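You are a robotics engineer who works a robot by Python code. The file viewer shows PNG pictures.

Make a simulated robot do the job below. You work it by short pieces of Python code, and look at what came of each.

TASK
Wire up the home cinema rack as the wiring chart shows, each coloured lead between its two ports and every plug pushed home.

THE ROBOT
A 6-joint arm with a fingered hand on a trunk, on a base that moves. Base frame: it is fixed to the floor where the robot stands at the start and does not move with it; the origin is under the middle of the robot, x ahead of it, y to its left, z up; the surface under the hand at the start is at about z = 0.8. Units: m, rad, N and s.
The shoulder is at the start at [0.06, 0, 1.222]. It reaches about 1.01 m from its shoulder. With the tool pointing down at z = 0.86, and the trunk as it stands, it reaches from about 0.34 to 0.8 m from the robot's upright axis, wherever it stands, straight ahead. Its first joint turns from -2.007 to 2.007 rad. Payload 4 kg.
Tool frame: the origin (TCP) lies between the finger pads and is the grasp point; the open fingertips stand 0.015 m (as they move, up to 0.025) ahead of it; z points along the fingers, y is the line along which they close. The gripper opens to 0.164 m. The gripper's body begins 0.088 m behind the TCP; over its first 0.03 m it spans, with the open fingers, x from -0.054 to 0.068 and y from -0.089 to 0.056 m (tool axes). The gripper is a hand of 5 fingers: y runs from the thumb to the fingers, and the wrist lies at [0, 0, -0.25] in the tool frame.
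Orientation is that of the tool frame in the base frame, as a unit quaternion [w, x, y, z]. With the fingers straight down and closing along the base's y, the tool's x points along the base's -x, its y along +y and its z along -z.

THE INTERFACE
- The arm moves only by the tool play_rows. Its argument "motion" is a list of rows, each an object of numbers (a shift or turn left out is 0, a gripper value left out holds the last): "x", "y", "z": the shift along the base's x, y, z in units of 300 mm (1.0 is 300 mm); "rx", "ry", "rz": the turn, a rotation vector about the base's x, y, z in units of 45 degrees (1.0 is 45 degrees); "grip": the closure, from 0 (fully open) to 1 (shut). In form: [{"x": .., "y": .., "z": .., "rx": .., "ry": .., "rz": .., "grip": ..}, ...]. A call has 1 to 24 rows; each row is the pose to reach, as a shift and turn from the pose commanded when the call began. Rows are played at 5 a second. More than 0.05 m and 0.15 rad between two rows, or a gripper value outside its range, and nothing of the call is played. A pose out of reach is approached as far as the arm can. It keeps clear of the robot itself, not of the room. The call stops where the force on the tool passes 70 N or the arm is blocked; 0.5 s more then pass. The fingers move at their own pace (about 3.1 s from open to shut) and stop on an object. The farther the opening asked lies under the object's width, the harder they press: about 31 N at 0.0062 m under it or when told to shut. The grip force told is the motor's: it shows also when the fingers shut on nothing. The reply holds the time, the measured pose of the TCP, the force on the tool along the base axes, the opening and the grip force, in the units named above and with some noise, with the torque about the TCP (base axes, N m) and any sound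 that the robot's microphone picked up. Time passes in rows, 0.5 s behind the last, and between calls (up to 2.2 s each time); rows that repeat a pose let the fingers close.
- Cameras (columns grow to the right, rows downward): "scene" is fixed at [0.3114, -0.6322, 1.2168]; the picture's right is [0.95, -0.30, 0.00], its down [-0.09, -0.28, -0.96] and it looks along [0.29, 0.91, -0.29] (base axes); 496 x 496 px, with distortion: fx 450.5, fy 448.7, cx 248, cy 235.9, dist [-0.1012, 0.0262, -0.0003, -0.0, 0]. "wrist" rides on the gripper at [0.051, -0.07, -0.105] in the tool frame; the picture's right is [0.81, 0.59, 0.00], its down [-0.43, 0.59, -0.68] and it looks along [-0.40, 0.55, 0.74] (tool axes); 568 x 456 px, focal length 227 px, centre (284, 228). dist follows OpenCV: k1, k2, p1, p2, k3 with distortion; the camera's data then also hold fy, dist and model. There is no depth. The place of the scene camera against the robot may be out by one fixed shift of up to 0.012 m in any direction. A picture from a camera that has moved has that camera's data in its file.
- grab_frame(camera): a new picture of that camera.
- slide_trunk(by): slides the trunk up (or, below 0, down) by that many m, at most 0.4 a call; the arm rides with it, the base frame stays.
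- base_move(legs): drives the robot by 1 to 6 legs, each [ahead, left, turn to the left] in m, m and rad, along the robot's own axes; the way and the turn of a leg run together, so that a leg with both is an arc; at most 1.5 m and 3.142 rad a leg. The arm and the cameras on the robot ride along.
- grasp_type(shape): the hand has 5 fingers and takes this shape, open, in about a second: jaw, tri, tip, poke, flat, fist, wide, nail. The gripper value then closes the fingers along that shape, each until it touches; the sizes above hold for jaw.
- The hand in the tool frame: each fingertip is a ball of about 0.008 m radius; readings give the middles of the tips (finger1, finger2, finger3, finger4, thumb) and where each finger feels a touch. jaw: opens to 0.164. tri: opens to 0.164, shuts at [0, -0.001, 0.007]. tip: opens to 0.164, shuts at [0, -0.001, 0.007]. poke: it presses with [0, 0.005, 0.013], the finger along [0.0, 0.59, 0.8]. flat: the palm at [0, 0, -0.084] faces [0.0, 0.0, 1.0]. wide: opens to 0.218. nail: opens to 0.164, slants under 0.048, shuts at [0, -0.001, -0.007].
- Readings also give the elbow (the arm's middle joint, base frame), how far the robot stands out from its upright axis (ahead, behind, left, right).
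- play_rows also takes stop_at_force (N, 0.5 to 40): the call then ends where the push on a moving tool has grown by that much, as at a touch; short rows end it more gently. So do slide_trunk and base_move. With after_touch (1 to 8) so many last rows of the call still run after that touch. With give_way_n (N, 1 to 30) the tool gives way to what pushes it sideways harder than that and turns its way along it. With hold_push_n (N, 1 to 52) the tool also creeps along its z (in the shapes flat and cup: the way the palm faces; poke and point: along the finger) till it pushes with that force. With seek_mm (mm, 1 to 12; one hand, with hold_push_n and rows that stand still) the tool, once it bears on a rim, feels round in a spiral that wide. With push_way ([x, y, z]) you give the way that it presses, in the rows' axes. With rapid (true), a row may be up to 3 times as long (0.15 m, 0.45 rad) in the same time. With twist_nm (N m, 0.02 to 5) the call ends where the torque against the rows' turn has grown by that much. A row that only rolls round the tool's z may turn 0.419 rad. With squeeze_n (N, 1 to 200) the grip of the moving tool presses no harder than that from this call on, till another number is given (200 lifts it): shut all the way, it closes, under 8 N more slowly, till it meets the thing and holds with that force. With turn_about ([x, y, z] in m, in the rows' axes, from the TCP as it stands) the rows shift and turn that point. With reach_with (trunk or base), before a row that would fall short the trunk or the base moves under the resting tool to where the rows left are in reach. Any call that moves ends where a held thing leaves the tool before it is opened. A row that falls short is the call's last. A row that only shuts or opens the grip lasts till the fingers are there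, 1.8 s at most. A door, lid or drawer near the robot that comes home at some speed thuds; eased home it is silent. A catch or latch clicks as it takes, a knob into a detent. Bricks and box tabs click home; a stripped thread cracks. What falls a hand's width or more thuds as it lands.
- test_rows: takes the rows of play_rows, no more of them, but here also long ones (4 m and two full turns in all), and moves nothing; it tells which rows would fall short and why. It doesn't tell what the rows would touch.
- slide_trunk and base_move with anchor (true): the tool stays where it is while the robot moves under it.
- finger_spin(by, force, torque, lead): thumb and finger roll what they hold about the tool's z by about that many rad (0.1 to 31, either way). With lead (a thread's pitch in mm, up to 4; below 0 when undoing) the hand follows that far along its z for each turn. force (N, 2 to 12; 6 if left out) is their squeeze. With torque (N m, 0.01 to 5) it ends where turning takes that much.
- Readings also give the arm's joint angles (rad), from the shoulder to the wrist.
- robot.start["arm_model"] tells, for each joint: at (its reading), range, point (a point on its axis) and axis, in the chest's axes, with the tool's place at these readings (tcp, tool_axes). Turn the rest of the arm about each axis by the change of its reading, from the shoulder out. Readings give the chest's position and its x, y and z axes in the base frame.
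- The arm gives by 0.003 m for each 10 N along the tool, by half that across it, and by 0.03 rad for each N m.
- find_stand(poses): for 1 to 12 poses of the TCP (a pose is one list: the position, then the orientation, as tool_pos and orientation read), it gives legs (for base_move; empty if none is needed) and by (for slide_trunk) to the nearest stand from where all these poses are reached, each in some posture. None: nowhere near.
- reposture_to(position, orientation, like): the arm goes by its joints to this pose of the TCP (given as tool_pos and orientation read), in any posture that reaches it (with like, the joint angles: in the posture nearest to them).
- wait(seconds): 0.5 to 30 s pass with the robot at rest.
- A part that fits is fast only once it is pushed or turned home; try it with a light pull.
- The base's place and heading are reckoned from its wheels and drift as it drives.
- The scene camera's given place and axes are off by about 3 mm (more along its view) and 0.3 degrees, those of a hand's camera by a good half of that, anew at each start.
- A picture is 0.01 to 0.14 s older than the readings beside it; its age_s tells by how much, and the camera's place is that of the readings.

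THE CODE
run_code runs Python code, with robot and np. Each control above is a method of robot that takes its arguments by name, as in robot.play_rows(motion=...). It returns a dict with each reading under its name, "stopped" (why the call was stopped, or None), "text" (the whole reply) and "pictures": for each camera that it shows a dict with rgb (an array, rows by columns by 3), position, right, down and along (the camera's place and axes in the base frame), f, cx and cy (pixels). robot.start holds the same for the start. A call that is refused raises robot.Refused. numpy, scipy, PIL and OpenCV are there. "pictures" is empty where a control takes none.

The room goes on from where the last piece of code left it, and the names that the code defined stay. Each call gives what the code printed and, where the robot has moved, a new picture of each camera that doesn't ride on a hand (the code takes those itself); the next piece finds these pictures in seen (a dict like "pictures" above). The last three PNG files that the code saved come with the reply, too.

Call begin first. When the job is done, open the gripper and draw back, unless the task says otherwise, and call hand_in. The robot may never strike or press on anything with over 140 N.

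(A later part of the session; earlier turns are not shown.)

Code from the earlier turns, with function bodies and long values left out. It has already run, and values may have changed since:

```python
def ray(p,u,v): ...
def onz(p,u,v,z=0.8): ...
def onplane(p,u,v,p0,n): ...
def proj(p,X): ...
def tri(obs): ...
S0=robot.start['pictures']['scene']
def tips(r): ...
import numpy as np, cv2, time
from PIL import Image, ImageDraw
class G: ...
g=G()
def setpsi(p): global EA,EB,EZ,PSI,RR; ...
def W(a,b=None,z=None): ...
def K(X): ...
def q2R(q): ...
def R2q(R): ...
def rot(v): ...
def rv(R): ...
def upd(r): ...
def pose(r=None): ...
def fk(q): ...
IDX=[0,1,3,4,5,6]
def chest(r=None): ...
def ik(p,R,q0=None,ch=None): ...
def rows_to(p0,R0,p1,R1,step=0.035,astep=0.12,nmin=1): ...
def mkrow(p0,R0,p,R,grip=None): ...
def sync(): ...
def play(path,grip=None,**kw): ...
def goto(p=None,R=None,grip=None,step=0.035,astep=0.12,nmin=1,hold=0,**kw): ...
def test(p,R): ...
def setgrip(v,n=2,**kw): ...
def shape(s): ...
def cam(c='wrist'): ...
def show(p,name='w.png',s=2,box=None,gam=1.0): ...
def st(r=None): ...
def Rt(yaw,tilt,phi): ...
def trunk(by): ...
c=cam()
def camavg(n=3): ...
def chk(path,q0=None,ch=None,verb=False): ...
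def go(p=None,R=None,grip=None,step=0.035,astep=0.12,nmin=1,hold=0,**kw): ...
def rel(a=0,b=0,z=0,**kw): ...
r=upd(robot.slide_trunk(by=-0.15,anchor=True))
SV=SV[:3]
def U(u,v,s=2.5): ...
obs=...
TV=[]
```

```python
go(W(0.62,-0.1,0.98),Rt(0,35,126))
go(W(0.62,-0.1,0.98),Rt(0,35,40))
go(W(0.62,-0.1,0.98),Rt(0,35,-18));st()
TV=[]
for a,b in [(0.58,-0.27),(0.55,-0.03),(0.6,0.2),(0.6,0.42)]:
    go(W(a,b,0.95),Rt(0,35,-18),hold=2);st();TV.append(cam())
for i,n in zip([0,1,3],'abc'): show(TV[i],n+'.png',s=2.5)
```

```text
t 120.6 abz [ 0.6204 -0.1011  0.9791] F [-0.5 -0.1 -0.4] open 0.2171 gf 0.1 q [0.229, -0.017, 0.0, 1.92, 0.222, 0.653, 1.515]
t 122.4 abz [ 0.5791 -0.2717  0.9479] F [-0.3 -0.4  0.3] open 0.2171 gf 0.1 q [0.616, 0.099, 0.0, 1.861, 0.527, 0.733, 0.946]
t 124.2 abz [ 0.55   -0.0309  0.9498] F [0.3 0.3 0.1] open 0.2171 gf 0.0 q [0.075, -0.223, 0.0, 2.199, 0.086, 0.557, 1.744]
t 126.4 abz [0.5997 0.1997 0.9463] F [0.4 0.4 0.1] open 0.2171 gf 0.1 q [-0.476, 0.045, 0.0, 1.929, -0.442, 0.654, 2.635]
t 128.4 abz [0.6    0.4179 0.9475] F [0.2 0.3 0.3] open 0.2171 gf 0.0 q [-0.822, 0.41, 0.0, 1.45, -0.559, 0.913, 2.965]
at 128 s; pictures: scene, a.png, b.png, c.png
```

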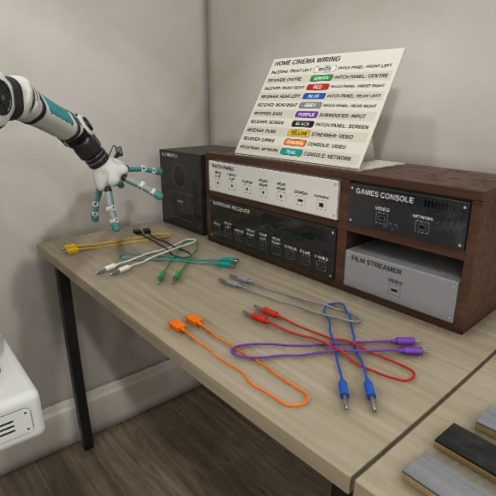

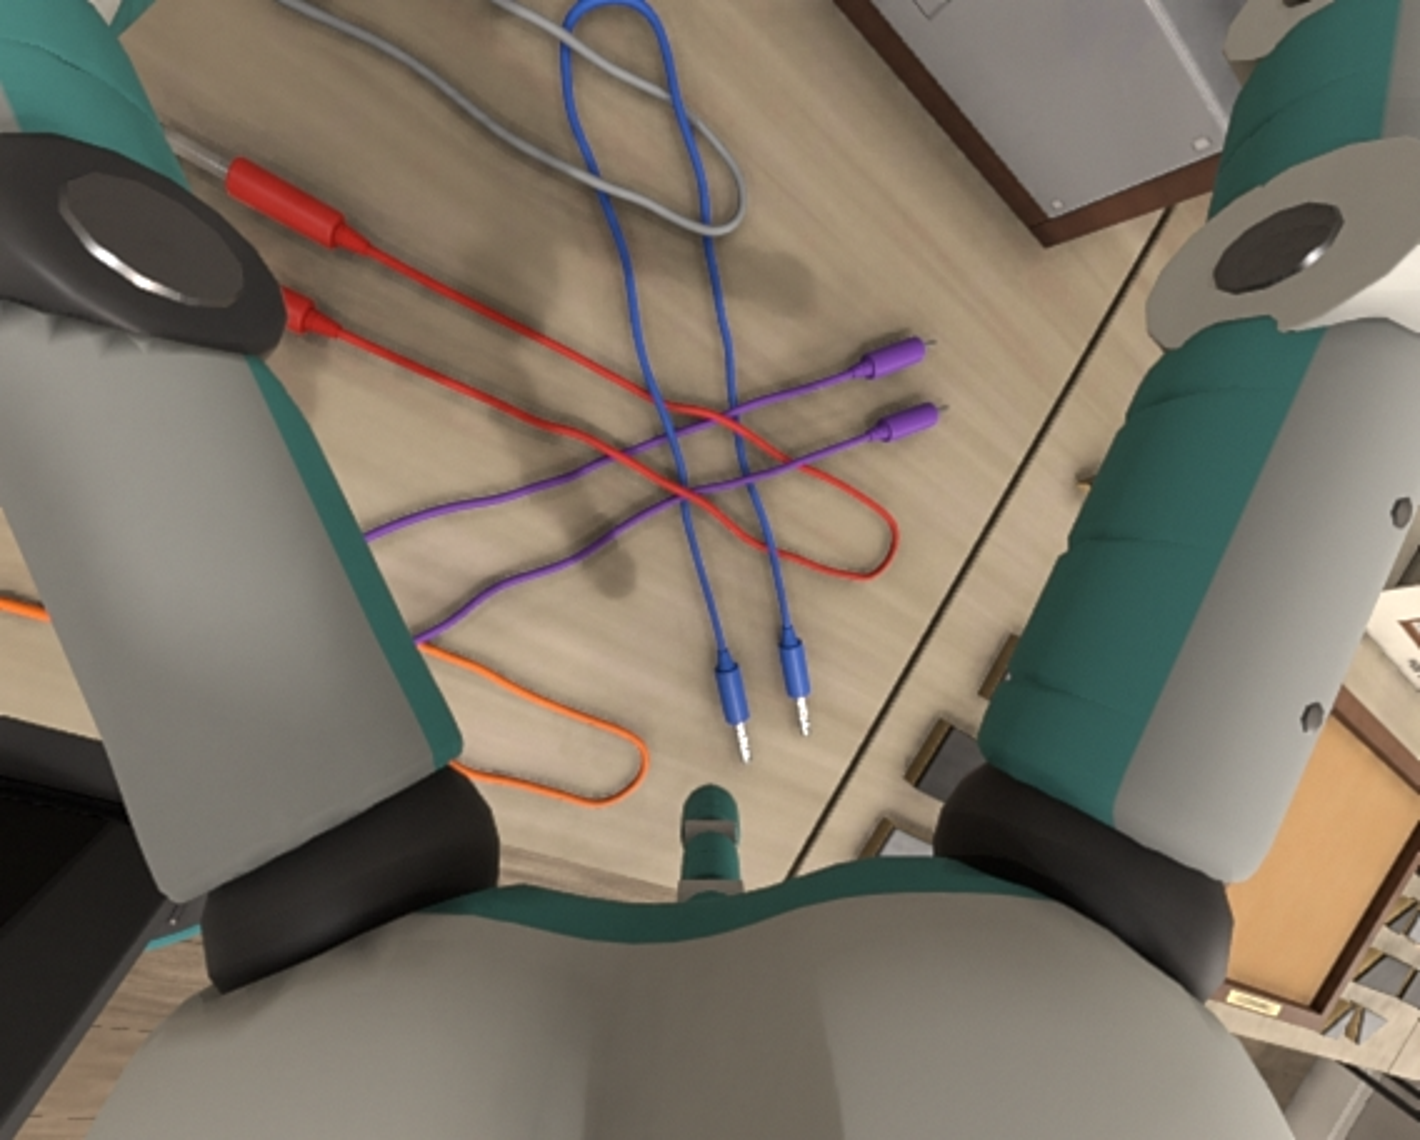

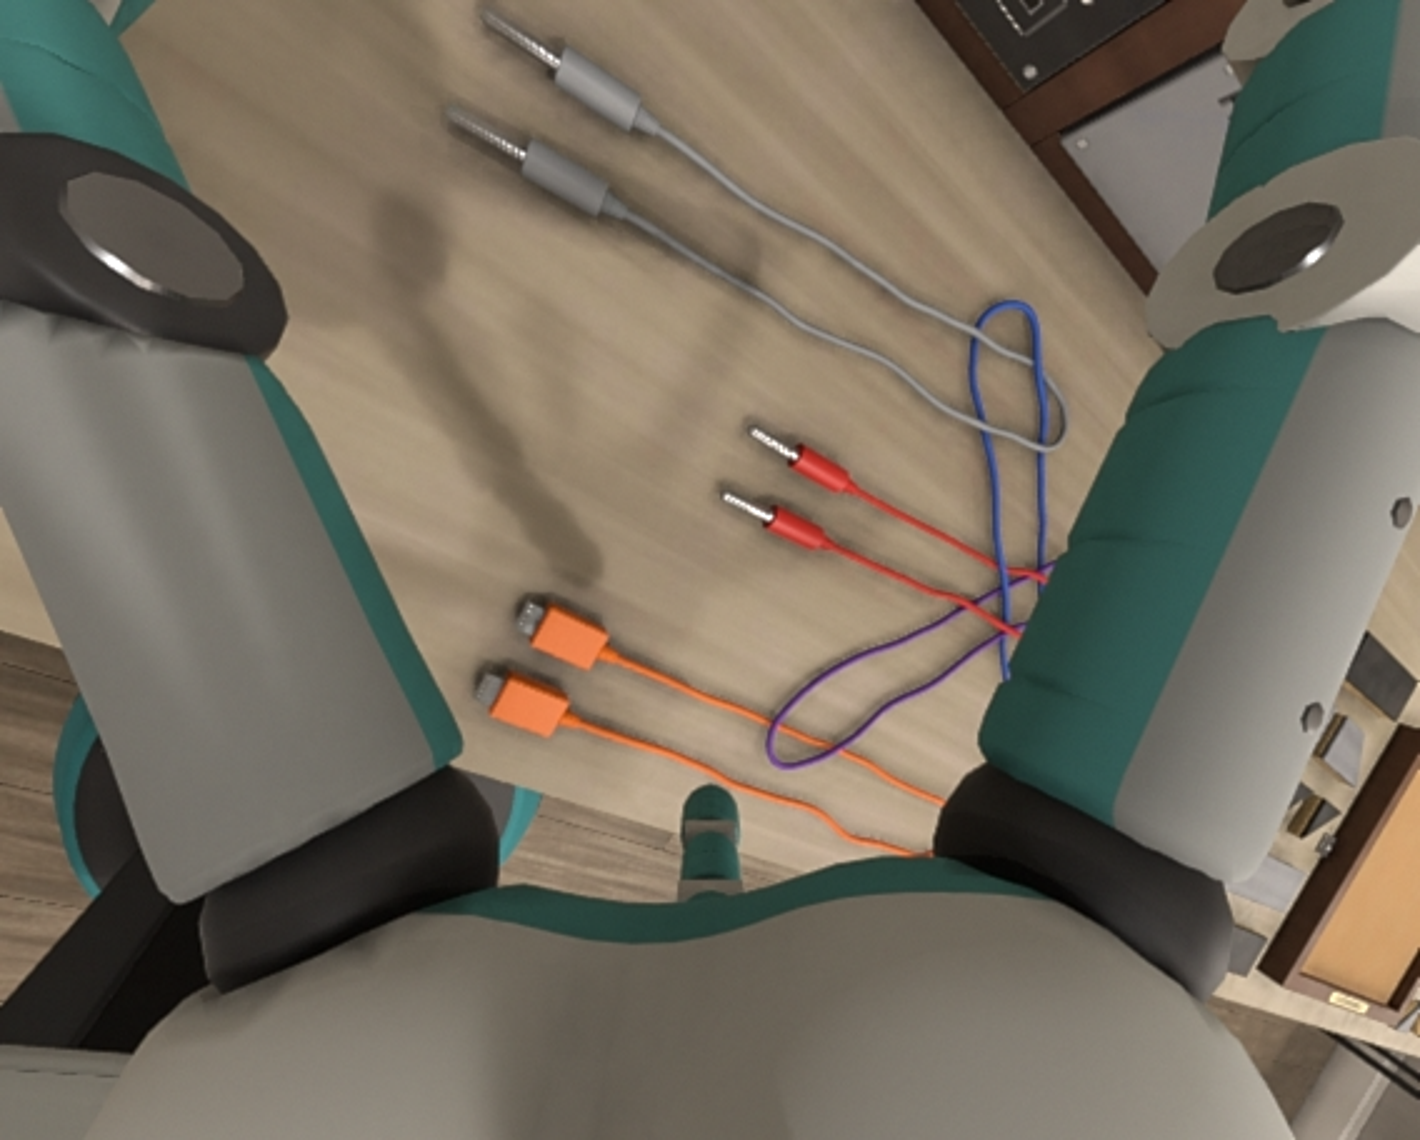

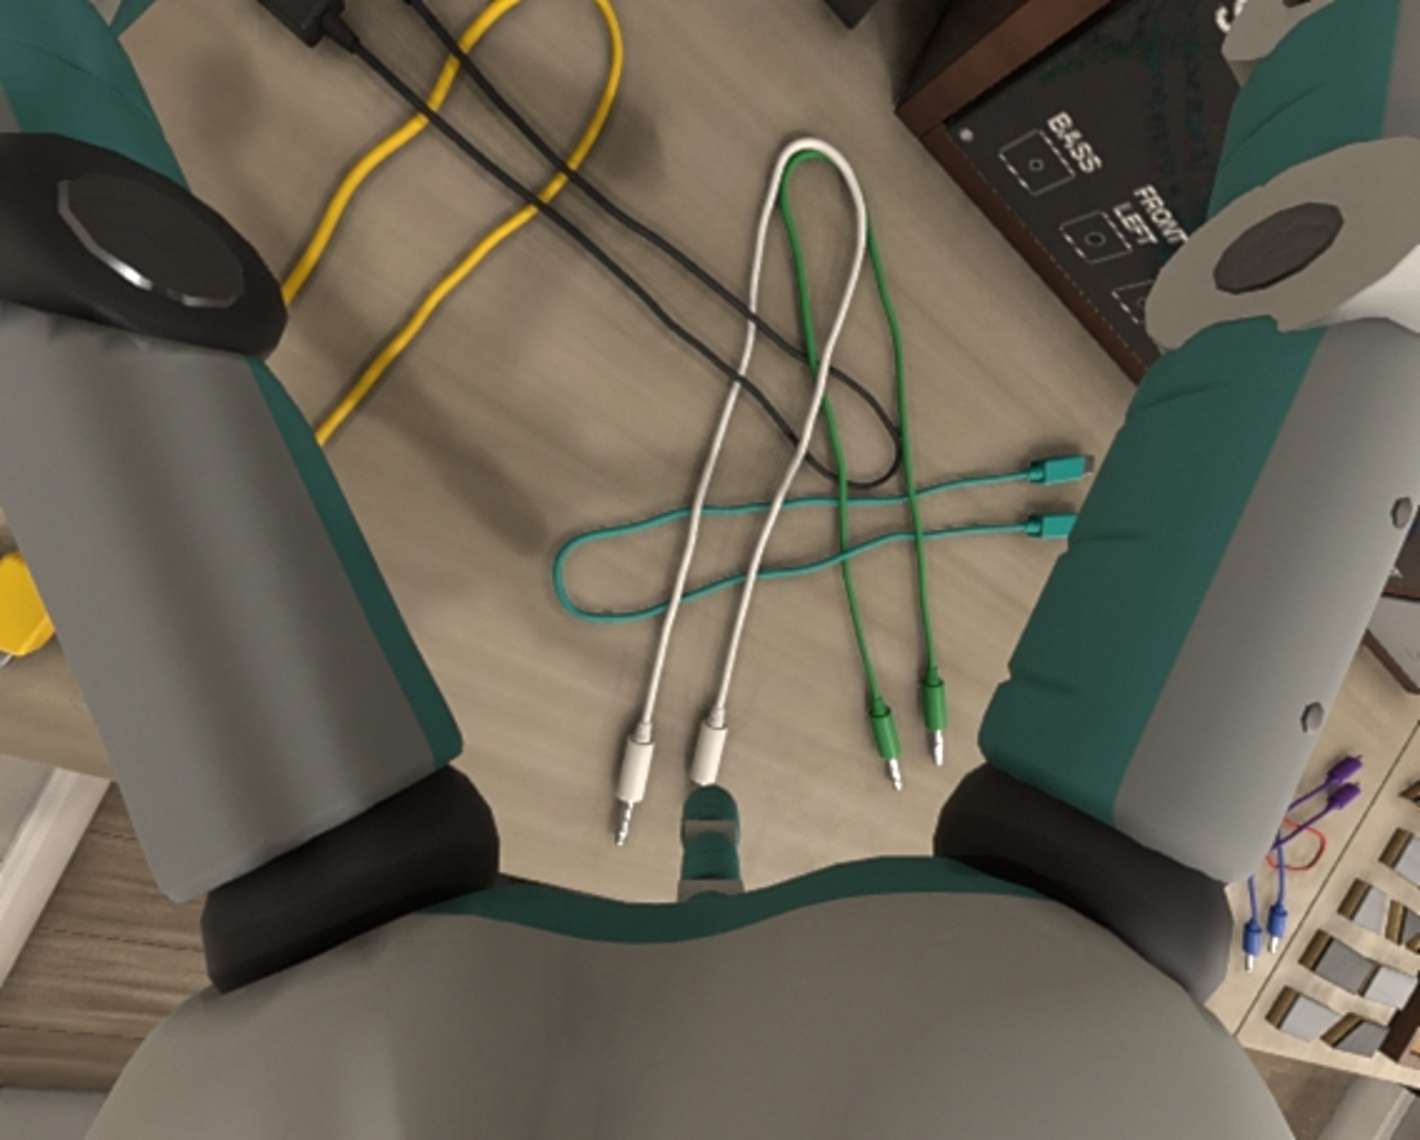

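```python
lib3=r'''
def ortho(p,o,eu,ev,w,h,res,gam=1.0):
    """picture of the plane centred on o; eu to the right, ev up"""
    nu,nv=int(w/res),int(h/res)
    uu,vv=np.meshgrid((np.arange(nu)-nu/2+.5)*res,-(np.arange(nv)-nv/2+.5)*res)
    X=o+uu.reshape(-1,1)*eu+vv.reshape(-1,1)*ev
    uv=proj(p,X).reshape(nv,nu,2).astype(np.float32)
    bad=((X-p['position'])@p['along']<0.01).reshape(nv,nu);uv[bad]=-99
    im=cv2.remap(p['rgb'],uv[...,0]-PO,uv[...,1]-PO,cv2.INTER_CUBIC)
    if gam!=1: im=(255*(im/255.)**gam).astype(np.uint8)
    return im
PO=0.5
def top(p,a,b,w=0.3,h=0.3,z=0.808,res=None,grid=0.02,gam=1.0):
    res=res or max(w,h)/900
    im=Image.fromarray(ortho(p,W(a,b,z),-EB,EA,w,h,res,gam));d=ImageDraw.Draw(im,'RGBA');nu,nv=im.size
    for k in range(int(np.ceil((b-w/2)/grid)),int(np.floor((b+w/2)/grid))+1):
        x=nu/2-(k*grid-b)/res;d.line([x,0,x,nv],fill=(0,0,255,50));d.text((x+2,2),'%d'%round(k*grid*1000),fill=(255,255,0,255))
    for k in range(int(np.ceil((a-h/2)/grid)),int(np.floor((a+h/2)/grid))+1):
        y=nv/2-(k*grid-a)/res;d.line([0,y,nu,y],fill=(0,0,255,50));d.text((2,y-11),'%d'%round(k*grid*1000),fill=(255,255,0,255))
    return np.array(im)
def save(ims,name='a.png',ax=1):
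    if not isinstance(ims,list): ims=[ims]
    m=max(i.shape[1-ax] for i in ims)
    ims=[np.pad(i,[(0,m-i.shape[0]),(0,0),(0,0)] if ax==1 else [(0,0),(0,m-i.shape[1]),(0,0)]) for i in ims]
    Image.fromarray(np.concatenate(ims,ax)).save(name)
'''
open('lib.py','a').write(lib3);exec(lib3)
save([top(TV[1],0.655,0.05,0.12,0.12,res=0.0002,grid=0.01),top(TV[1],0.455,-0.02,0.12,0.12,z=0.812,res=0.0002,grid=0.01)],'a.png')
save([top(TV[0],0.69,-0.37,0.12,0.12,res=0.0002,grid=0.01),top(TV[2],0.73,0.19,0.12,0.12,z=0.812,res=0.0002,grid=0.01)],'b.png')
save(top(S0,0.61,0.1,1.2,0.5,res=0.0008,grid=0.05),'c.png')
```

```text
at 128 s; pictures: a.png, b.png, c.png
```

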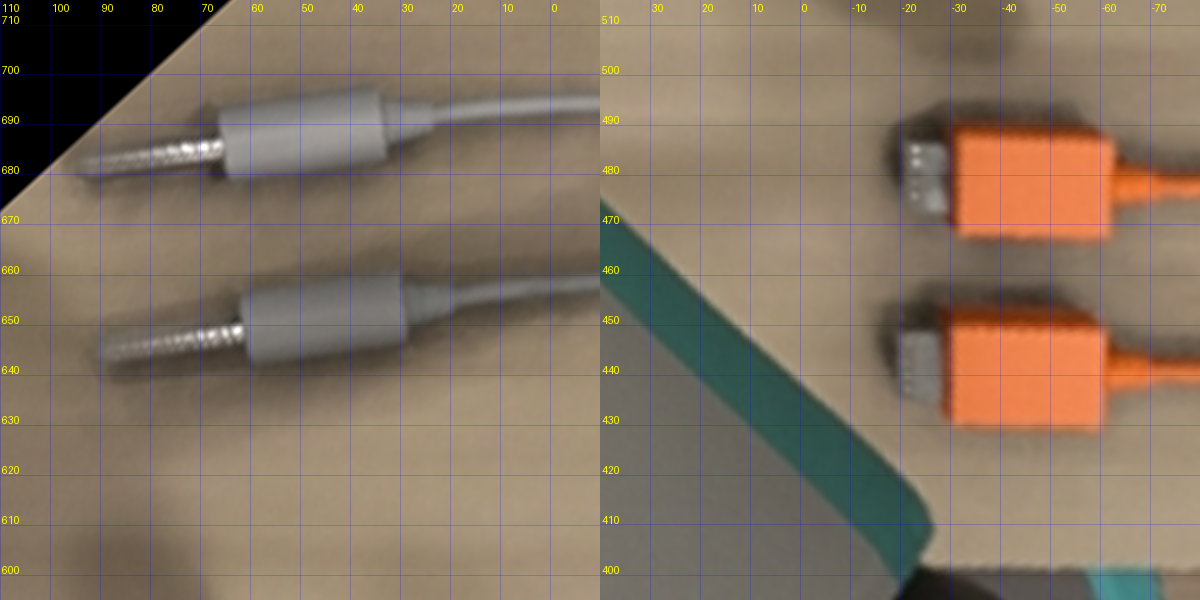

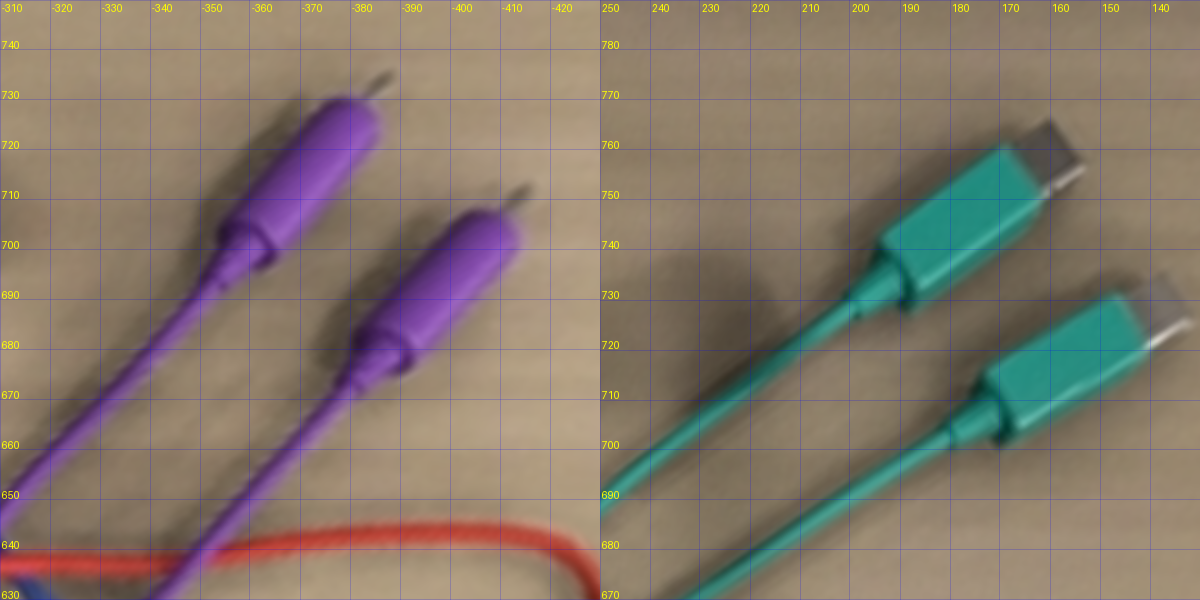

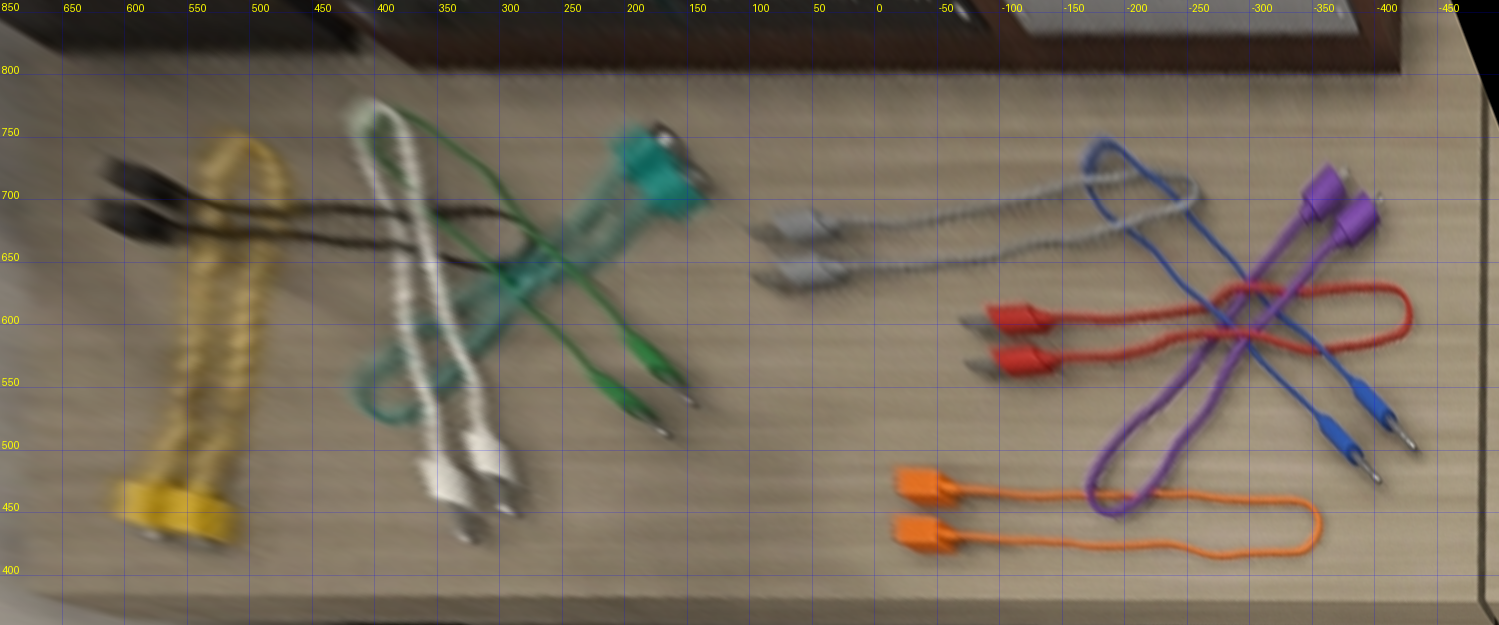

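```python
go(W(0.55,0.1,1.0),Rt(0,30,20),grip=0.85)
shape('tri');setgrip(0.8)
trunk(0.2)
cp=K(S0['position']);print(cp,K(S0['along']))
go(W(0.45,-0.25,1.15),Rt(-30,20,60))
P=S0['position']+0.36*S0['along']-0.0*S0['down'];P[2]=1.13;print(K(P))
# tool x toward the camera's line of sight
go(P,Rt(48.8,0,180),hold=2);st()
c1=cam('scene');show(c1,'a.png',s=4,box=(130,0,380,260))
print(tips(g.last))
setgrip(1.0,3);c2=cam('scene');show(c2,'b.png',s=4,box=(130,0,380,260));print(tips(g.last),g.last['grip_force'])
print(proj(c1,g.p))
```

```text
[ 0.0301 -0.7041  1.2168] [ 0.6302  0.7209 -0.2883]
[ 0.2569 -0.4446  1.13  ]
t 147.4 abz [ 0.2573 -0.4462  1.1301] F [-0.3  0.1  0. ] open 0.0333 gf 0.1 q [1.143, 0.143, 0.0, 1.73, -0.003, 1.269, 2.709]
[[ 0.1096 -0.0351 -0.0078]
 [ 0.0142  0.0201  0.0058]
 [-0.0141  0.0201  0.006 ]
 [-0.1122 -0.0363 -0.0102]
 [-0.0009 -0.0248  0.0074]]
[[ 0.1034 -0.0329 -0.0021]
 [ 0.0063  0.0057  0.0076]
 [-0.0062  0.0046  0.0075]
 [-0.1032 -0.0335 -0.0016]
 [-0.0009 -0.0018  0.004 ]] 30.4
[247.9236 215.3747]
at 150 s; pictures: scene, a.png, b.png
```

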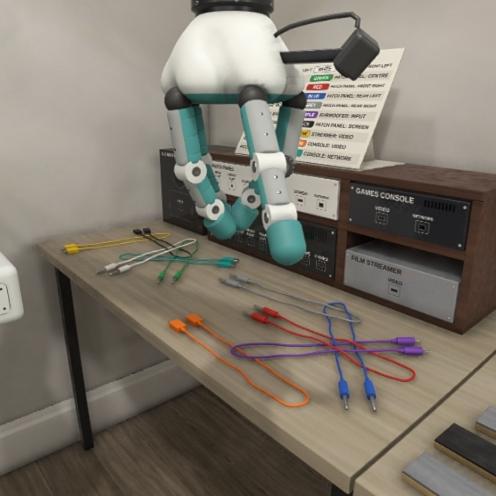

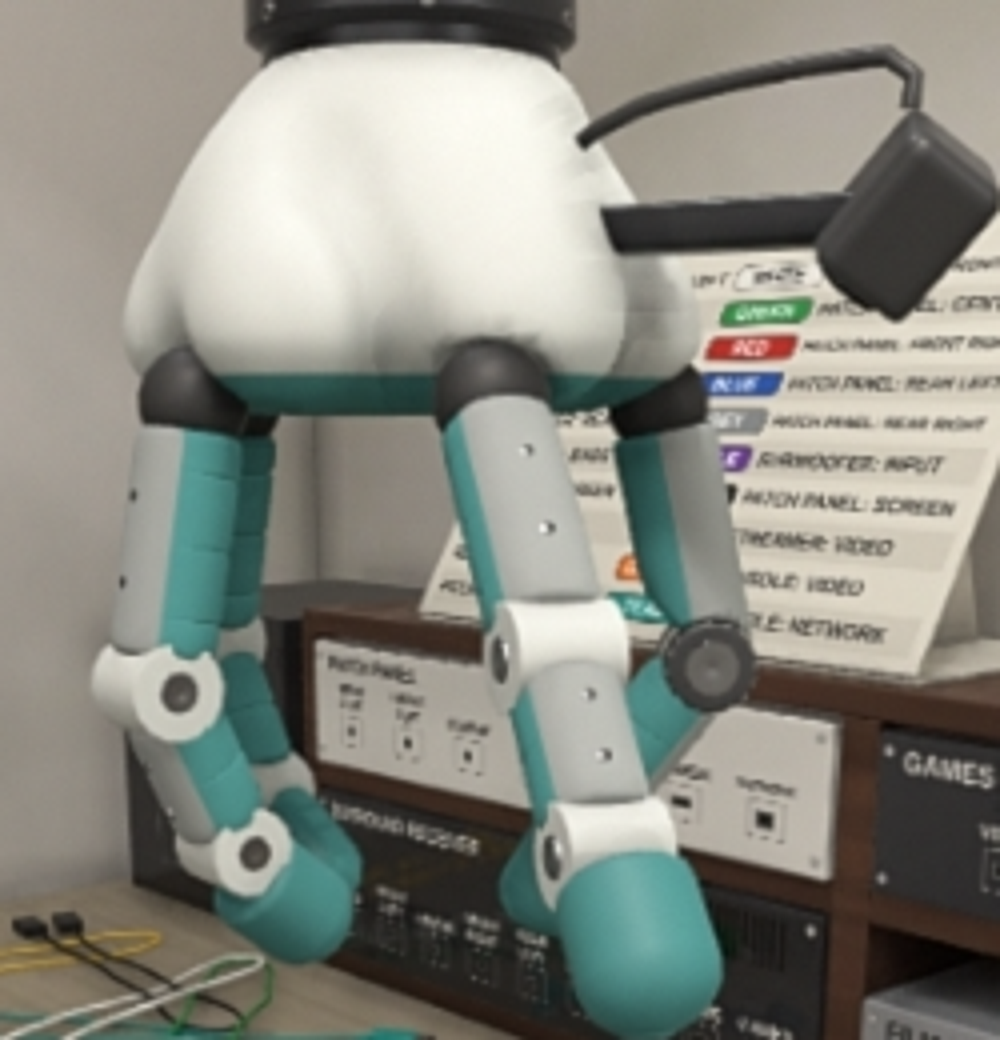

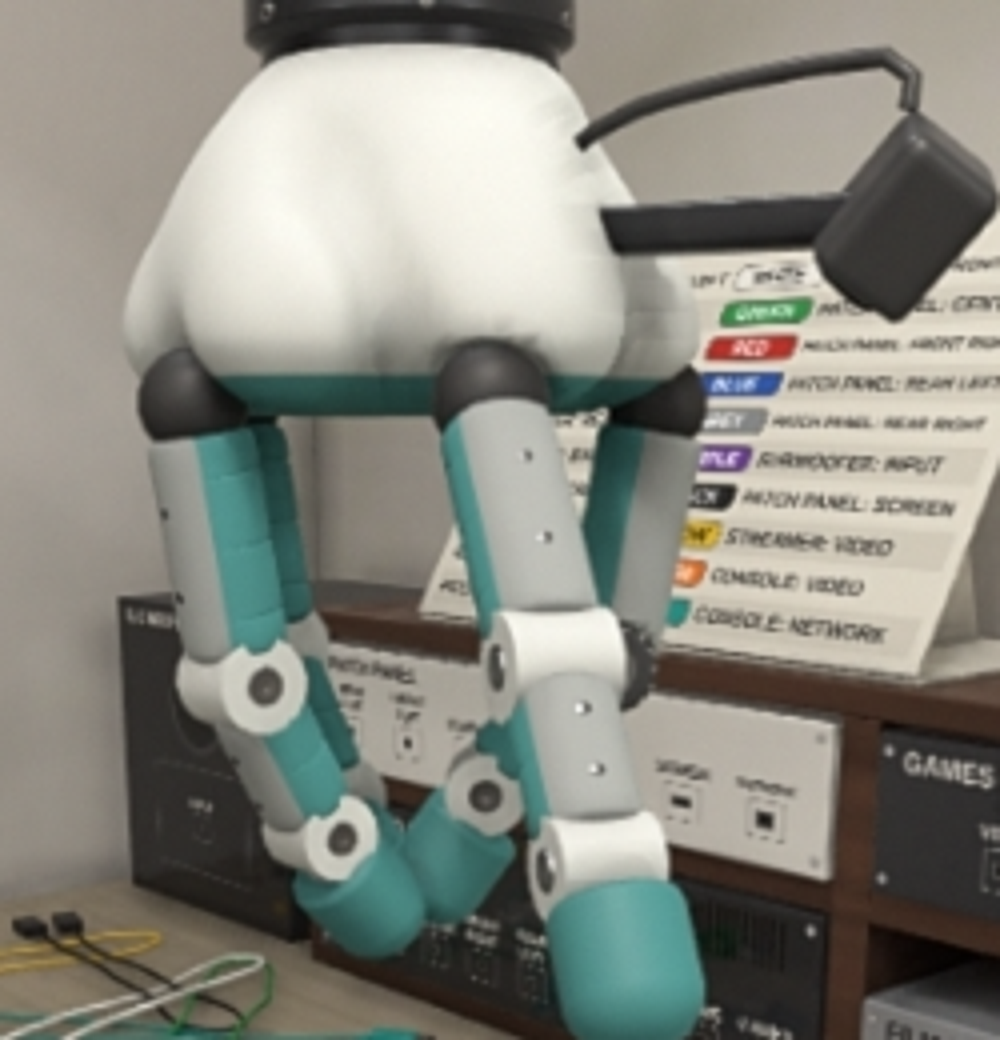

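```python
shape('jaw')
def tipavg(n=4):
    T=[tips(upd(robot.wait(seconds=0.5))) for _ in range(n)]
    return np.mean(T,0)
for gv in [0.7,0.8,0.9,0.96,1.0]:
    setgrip(gv,3);T=tipavg();print(gv,g.last['opening'],g.last['grip_force'],'R',np.hypot(T[:,0],T[:,1]),'z',T[:,2],'ang',np.degrees(np.arctan2(T[:,1],T[:,0])).round(0))
show(cam('scene'),'a.png',s=4,box=(130,0,380,260));show(cam(),'b.png',s=5,box=(184,120,384,300))
print(g.last['text'])
for zc in [0.92,1.12,1.3,1.45]:
  ch=(np.array([0,0,zc]),chest()[1])
  for nm,P,yaw in [('grey',W(0.65,0.05,0.83),96),('teal',W(0.72,0.16,0.83),-57),('green',W(0.55,0.2,0.83),-138),('white',W(0.48,0.33,0.83),-165),('ins',W(0.78,0.1,0.865),0),('insU',W(0.78,0.1,1.01),0)]:
    out=[]
    for q0 in [[0,0.5,0,1.8,0,0.5,0],[0,0.5,0,1.8,1.5,-0.5,0],[0,0.5,0,1.8,-1.5,-0.5,0],[0,0.5,0,1.8,1,1,2],[0,0.5,0,1.8,-1,1,-2]]:
        q,e=ik(P,Rt(yaw,55,54),q0,ch)
        if e<1e-3 and not any(np.abs(q-o).max()<0.05 for o in out): out.append(q)
    print(zc,nm,[o[IDX].round(2).tolist() for o in out])
```

```text
0.7 0.0488 0.0 R [0.032  0.0318 0.0327 0.0331 0.0318] z [0.0071 0.0073 0.0052 0.0065 0.0071] ang [ -18.   55.  125. -162.  -90.]
0.8 0.0323 0.1 R [0.0238 0.0242 0.0252 0.0236 0.0238] z [0.0068 0.0074 0.0061 0.0056 0.0073] ang [ -16.   56.  129. -164.  -91.]
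0.9 0.0169 0.0 R [0.016  0.0162 0.0163 0.016  0.0164] z [0.0075 0.0068 0.0059 0.0067 0.0067] ang [ -20.   55.  126. -160.  -89.]
0.96 0.0061 0.1 R [0.0128 0.012  0.012  0.0128 0.012 ] z [0.0071 0.0071 0.0067 0.0075 0.0062] ang [ -20.   53.  126. -160.  -92.]
1.0 0.0 30.6 R [0.0082 0.0078 0.0073 0.0085 0.0072] z [0.0077 0.008  0.0077 0.0078 0.0048] ang [ -11.   49.  120. -162.  -94.]
time: 168.6
tool_pos: [0.4154, -0.3046, 1.1301]
orientation: [-0.002, -0.592, 0.806, 0.0]
force: [0.6, -0.2, -0.5]
mean force: [0.0, -0.04, -0.64]
moment: [0.0, 0.0, -0.02]
opening: 0.0
grip_force: 30.6
shape: jaw
fingertips: [[0.008, -0.0016, 0.0077], [0.0051, 0.0059, 0.008], [-0.0036, 0.0063, 0.0077], [-0.0081, -0.0027, 0.0078], [-0.0005, -0.0072, 0.0048]]
joint angles: [1.143, 0.143, 0.0, 1.73, -0.003, 1.269, 2.709]
elbow: [0.1211, -0.0364, 1.464]
trunk travel left (down, up): [-0.65, 0.34]
robot x, y, heading: [0.0018, -0.0013, 0.402]
stands out: [0.32, 0.333, 0.308, 0.558]
chest position: [-0.0002, 0.0004, 1.1198]
chest axes: [[0.9189, 0.3945, -0.0003], [-0.3945, 0.9189, 0.0005], [0.0005, -0.0003, 1.0]]
0.92 grey []
0.92 teal [[-0.56, 0.78, 1.33, -1.04, 1.25, 2.64], [-0.56, 0.78, 1.33, 2.1, -1.25, -0.51]]
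0.92 green []
0.92 white []
0.92 ins [[-0.21, 0.43, 1.8, 1.34, -0.17, -0.59], [-0.21, 0.43, 1.8, -1.8, 0.17, 2.55]]
0.92 insU [[-0.21, 0.27, 1.64, -0.53, 0.33, 1.25], [-0.21, 0.27, 1.64, 2.61, -0.33, -1.9]]
1.12 grey [[0.23, 1.09, 1.32, 0.91, 1.33, -1.81], [0.23, 1.09, 1.32, -2.23, -1.33, 1.33]]
1.12 teal [[-0.56, 1.12, 1.26, 2.0, -1.13, -0.24], [-0.56, 1.12, 1.26, -1.14, 1.13, 2.9]]
1.12 green []
1.12 white []
1.12 ins [[-0.21, 0.81, 1.78, 0.39, -0.44, 0.38], [-0.21, 0.81, 1.78, -2.75, 0.44, -2.76]]
1.12 insU [[-0.21, 0.52, 1.82, 0.82, -0.22, -0.07]]
1.3 grey [[0.23, 1.54, 0.95, 0.93, 1.28, -1.87], [0.23, 1.54, 0.95, -2.21, -1.28, 1.27]]
1.3 teal [[-0.56, 1.58, 0.86, 1.97, -1.1, -0.18], [-0.56, 1.58, 0.86, -1.17, 1.1, 2.96]]
1.3 green []
1.3 white []
1.3 ins [[-0.2, 1.25, 1.53, 0.28, -0.61, 0.51], [-0.2, 1.25, 1.53, -2.86, 0.61, -2.64]]
1.3 insU [[-0.21, 0.89, 1.75, 0.35, -0.48, 0.42], [-0.2, 0.89, 1.75, -2.79, 0.48, -2.72]]
1.45 grey []
1.45 teal []
1.45 green []
1.45 white []
1.45 ins [[-0.2, 1.68, 1.1, 0.28, -0.61, 0.51], [-0.2, 1.68, 1.1, -2.86, 0.61, -2.64]]
1.45 insU [[-0.2, 1.27, 1.52, 0.28, -0.61, 0.51], [-0.2, 1.27, 1.52, -2.86, 0.61, -2.63]]
at 169 s; pictures: scene, a.png, b.png
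```

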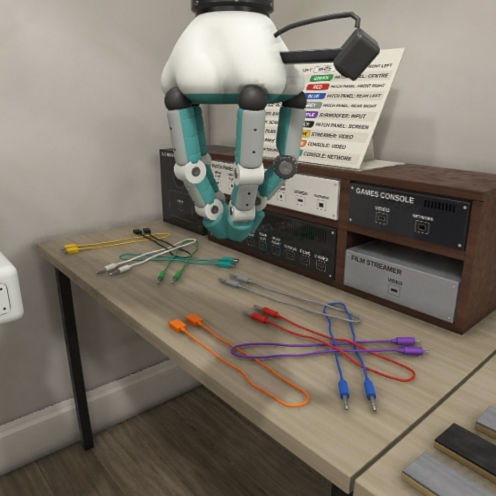

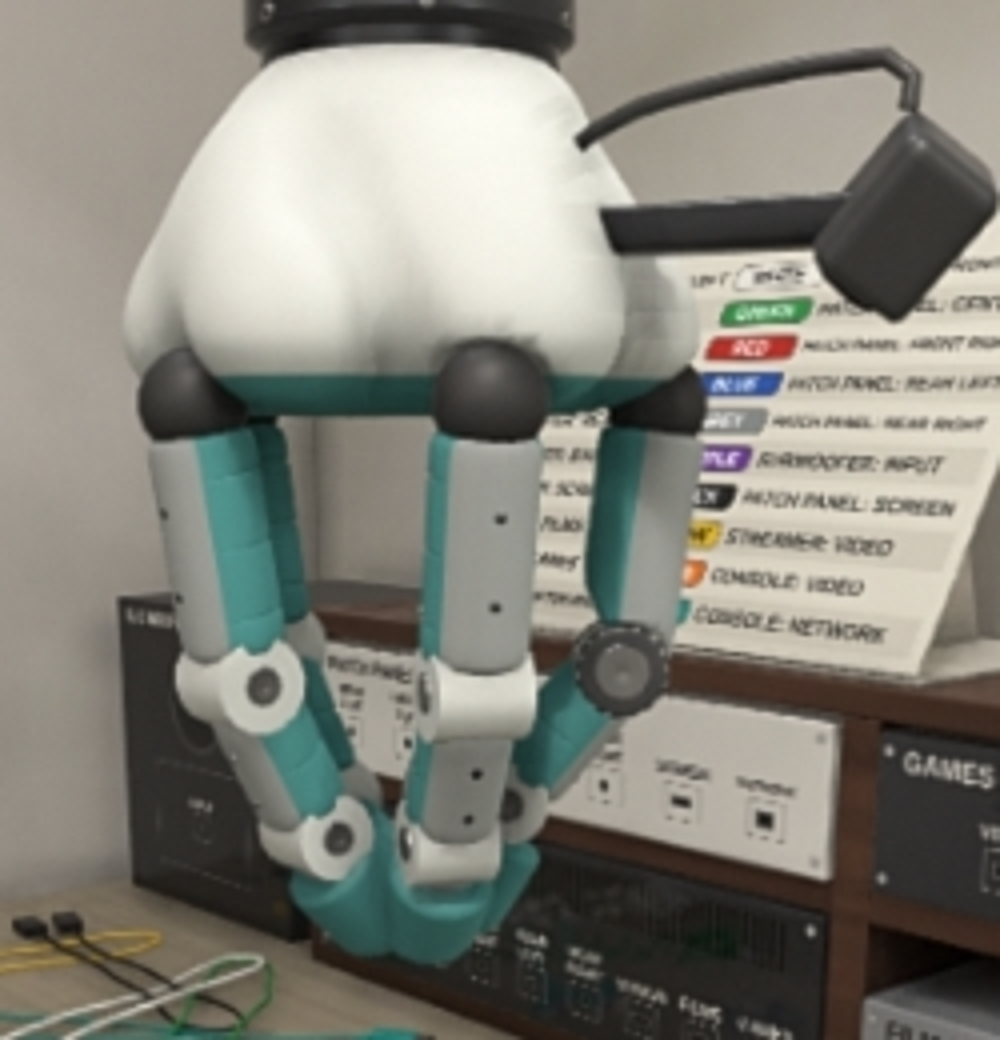

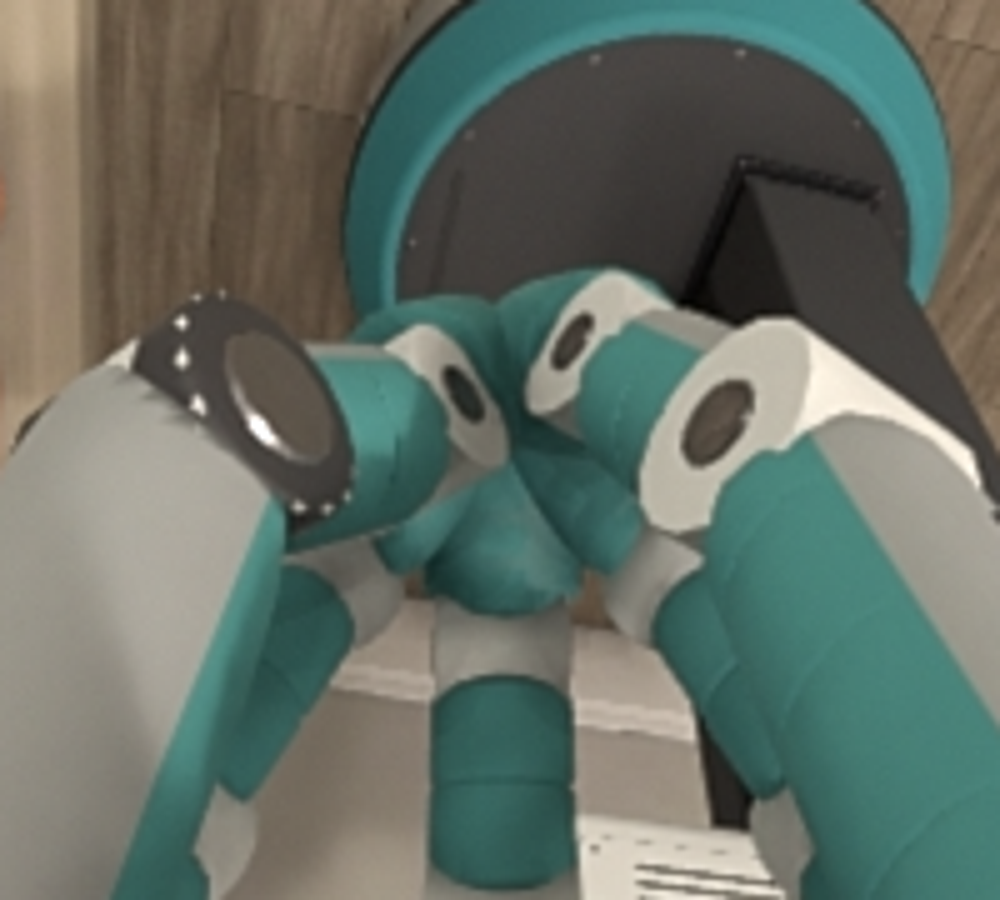

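```python
shape('wide')
go(W(0.5,-0.25,1.12),Rt(0,15,126))
go(W(0.62,0.05,1.12),Rt(0,30,126),hold=3)
L=[];CP=[]
for i in range(10):
    r=upd(robot.wait(seconds=0.5));p_,R_=pose(r);c=cam()
    L.append(np.r_[K(p_-g.p),rv(R_@g.R.T)])
    Rc=np.stack([c['right'],c['down'],c['along']],1)
    CP.append(np.r_[R_.T@(c['position']-p_),rv(R_.T@Rc)])
    if i==0:im0=c['rgb']
L=np.array(L);CP=np.array(CP)
print(L.mean(0),L.std(0));print(CP.mean(0),CP.std(0))
print(cv2.phaseCorrelate(im0[60:200,200:380].mean(2),c['rgb'][60:200,200:380].mean(2)))
print(np.abs(im0.astype(float)-c['rgb']).mean())
```

```text
Traceback (most recent call last):
  File "code16", line 3, in <module>
    go(W(0.5,-0.25,1.12),Rt(0,15,126))
    ~~^^^^^^^^^^^^^^^^^^^^^^^^^^^^^^^^
RuntimeError: path not ok {'err': np.float64(0.1797), 'jump': np.float64(1.17), 'marg': np.float64(0.0), 'sing': np.float64(0.13), 'q': array([ 0.38,  0.01,  0.  ,  1.98,  2.86, -0.87,  2.31])}
at 170 s; pictures: scene
```

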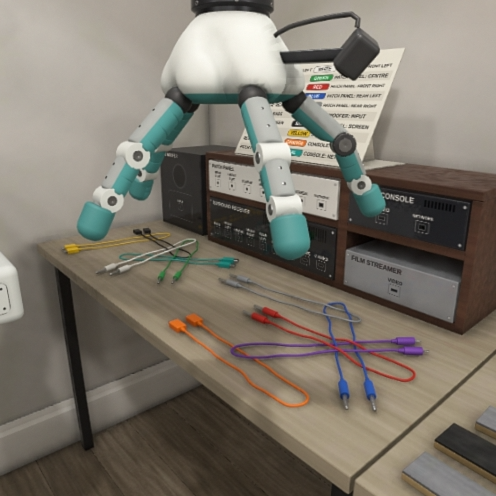

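```python
lib4=r'''
SEEDS=[[0,0.5,0,1.8,a,b,c] for a,b in [(0,0.6),(1.2,0.8),(-1.2,0.8),(0,-0.5),(1.8,-0.8),(-1.8,-0.8)] for c in (-2,0,2)]
def iks(p,R,ch=None):
    out=[]
    for q0 in SEEDS:
        q,e=ik(p,R,q0,ch)
        if e<1e-3 and not any(np.abs(q-o).max()<0.05 for o in out): out.append(q)
    return out
def jpath(p,R,q1=None,q0=None,p0=None,R0=None,ch=None):
    q0=np.array(g.last['joint angles']) if q0 is None else q0
    p0=g.p if p0 is None else p0; R0=g.R if R0 is None else R0
    c,C=ch or chest()
    if q1 is None:
        s=iks(p,R,ch)
        if not s: raise RuntimeError('no ik')
        q1=min(s,key=lambda q:np.abs(q-q0).sum()+(3 if q[5]*q0[5]<0 else 0))
    E0=rv(R0@(C@fk(q0)[1]).T);E1=rv(R@(C@fk(q1)[1]).T)
    n=2
    while 1:
        path=[(p0+(p-p0)*t,rot(E0*(1-t)+E1*t)@C@fk(q0+(q1-q0)*t)[1]) for t in np.arange(1,n+1)/n]
        Rs=[R0]+[x[1] for x in path]
        if np.linalg.norm(p-p0)/n<0.036 and max(np.linalg.norm(rv(Rs[i+1]@Rs[i].T)) for i in range(n))<0.125: break
        n+=1
    return path,q1
def goj(p=None,R=None,q1=None,grip=None,hold=0,**kw):
    p=g.p if p is None else np.array(p,float); R=g.R if R is None else R
    path,q1=jpath(p,R,q1)
    c=chk(path)
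    if c['err']>0.002 or c['jump']>0.6: raise RuntimeError('path not ok %s %s'%(c,q1))
    return play(path+[(p,R)]*hold,grip,**kw)
'''
open('lib.py','a').write(lib4);exec(lib4)
goj(W(0.5,-0.25,1.12),Rt(0,15,126))
go(W(0.62,0.05,1.12),Rt(0,30,126),hold=3)
L=[];CP=[]
for i in range(10):
    r=upd(robot.wait(seconds=0.5));p_,R_=pose(r);c=cam()
    L.append(np.r_[K(p_-g.p),rv(R_@g.R.T)])
    Rc=np.stack([c['right'],c['down'],c['along']],1)
    CP.append(np.r_[R_.T@(c['position']-p_),rv(R_.T@Rc)])
    if i==0:im0=c['rgb']
L=np.array(L);CP=np.array(CP)
print(L.mean(0),L.std(0));print(CP.mean(0),CP.std(0))
print(cv2.phaseCorrelate(im0[60:200,200:380].mean(2),c['rgb'][60:200,200:380].mean(2)))
print(np.abs(im0.astype(float)-c['rgb']).mean())
```

```text
[ 0.0011  0.0006 -0.0001 -0.0016  0.0056  0.0001] [0. 0. 0. 0. 0. 0.]
[ 0.0523 -0.0701 -0.1065 -0.7196 -0.2334  0.5966] [0. 0. 0. 0. 0. 0.]
((0.002509074212326823, 0.010480915992417295), 1.0022936140240142)
9.74467584012849
at 187 s; pictures: scene
```

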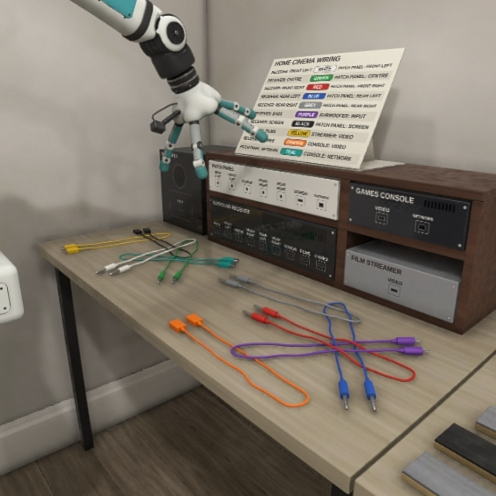

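```python
p00=g.p.copy();L=[]
for i in range(10):
    r=go(p00+W(0.002*(i+1),0,0),hold=2);p_,R_=pose(r);c=cam()
    Rc=np.stack([c['right'],c['down'],c['along']],1)
    print(K(p_-g.p)*1000,K(rv(R_@g.R.T))*1000,'cam',K(c['position']-g.p)*1000,rv(g.R.T@Rc),r['chest position'])
```

```text
[ 0.593  0.46  -0.1  ] [0.77   5.7634 0.0805] cam [-126.5808    0.7607   48.5   ] [-0.7147 -0.2303  0.6009] [-0.0002, 0.001, 1.1201]
[ 1.1181 -1.7453 -0.7   ] [0.77   5.7634 0.0805] cam [-126.8421   -0.0053   48.5   ] [-0.7127 -0.2297  0.5986] [-0.0002, 0.001, 1.1201]
[ 0.5977 -0.8673  0.4   ] [-0.1557  8.8426  2.3711] cam [-127.184    -0.9544   46.6   ] [-0.7138 -0.2299  0.5981] [-0.0002, 0.001, 1.1201]
[-0.2529 -1.483   0.2   ] [-0.9431  4.1245  1.6211] cam [-126.2511   -0.4982   49.1   ] [-0.7134 -0.2321  0.5997] [-0.0002, 0.001, 1.1201]
[ 0.3216 -0.104   0.5   ] [-0.9431  4.1245  1.6211] cam [-126.2628    0.0463   48.8   ] [-0.7137 -0.2297  0.5982] [-0.0002, 0.001, 1.1201]
[ 0.4078 -1.5695 -1.    ] [-0.9431  4.1245  1.6211] cam [-125.8694   -2.2102   48.4   ] [-0.7142 -0.2293  0.6007] [-0.0002, 0.001, 1.1201]
[-0.6988 -1.526  -0.5   ] [-0.9431  4.1245  1.6211] cam [-127.3018   -1.9139   47.7   ] [-0.7128 -0.2315  0.5995] [-0.0002, 0.001, 1.1201]
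[ 1.16   -1.6963 -1.    ] [-0.8684  7.4706  0.1811] cam [-127.1195   -1.6733   47.5   ] [-0.7129 -0.2295  0.599 ] [-0.0001, 0.001, 1.1201]
[ 0.815  -1.6605  0.1   ] [-0.8684  7.4706  0.1811] cam [-128.006    -0.6341   49.    ] [-0.7138 -0.2311  0.5984] [-0.0001, 0.001, 1.1201]
[ 1.8797 -1.1531 -0.7   ] [-0.9431  4.1245  1.6211] cam [-126.8715    0.2797   48.3   ] [-0.7129 -0.2322  0.5992] [-0.0001, 0.001, 1.1201]
at 194 s; pictures: scene
```

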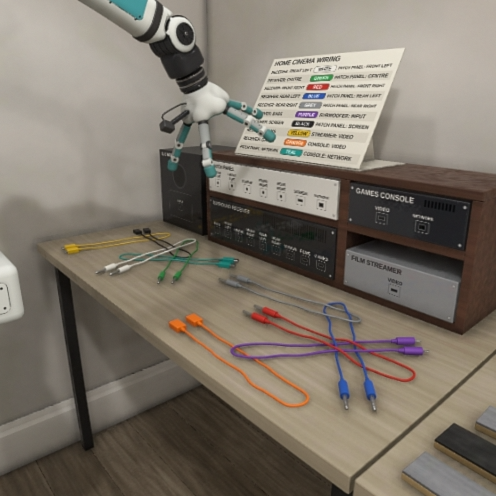

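```python
lib5=r'''
g.res=[]
_play0=play
def play(path,grip=None,**kw):
    r=_play0(path,grip,**kw)
    pm,Rm=pose()
    if len(path)>=2 and np.allclose(path[-1][0],path[-2][0]) and not r['stopped'] and np.linalg.norm(r['force'])<2:
        e=np.r_[pm-g.p,rv(Rm@g.R.T)]
        if not g.res or np.abs(e-g.res[-1]).max()>1e-5: g.res.append(e)
    return r
def sync():
    g.p,g.R=pose();g.res=[]
def refit():
    if len(g.res)>=2:
        m=np.mean(g.res,0);g.p=g.p+m[:3];g.R=rot(m[3:])@g.R;g.res=[e-m for e in g.res];return m
def touches(r=None):
    r=r or g.last
    return {k:v for k,v in r.items() if 'touch' in k or 'feel' in k or 'sound' in k or 'hear' in k}
'''
open('lib.py','a').write(lib5);exec(lib5)
g.R=rot(W(-0.0006,0.0056,0.001))@g.R;g.p=g.p+W(0.0006,-0.0008,-0.0003)
shape('tri')
go(W(0.66,0.05,1.0),Rt(0,10,126),grip=0.5)
goj(W(0.688,0.0495,0.90),Rt(96.2,0,0),hold=2);st()
c=cam();show(c,'a.png',s=2)
save(top(c,0.67,0.05,0.12,0.12,res=0.0002,grid=0.01,z=0.807),'b.png')
```

```text
t 198.7 abz [0.6856 0.0499 0.8981] F [-0.1  0.2  0.4] open 0.0823 gf 0.2 q [-0.089, 0.757, 0.0, 1.417, -0.003, 0.962, -0.026]
at 199 s; pictures: scene, a.png, b.png
```

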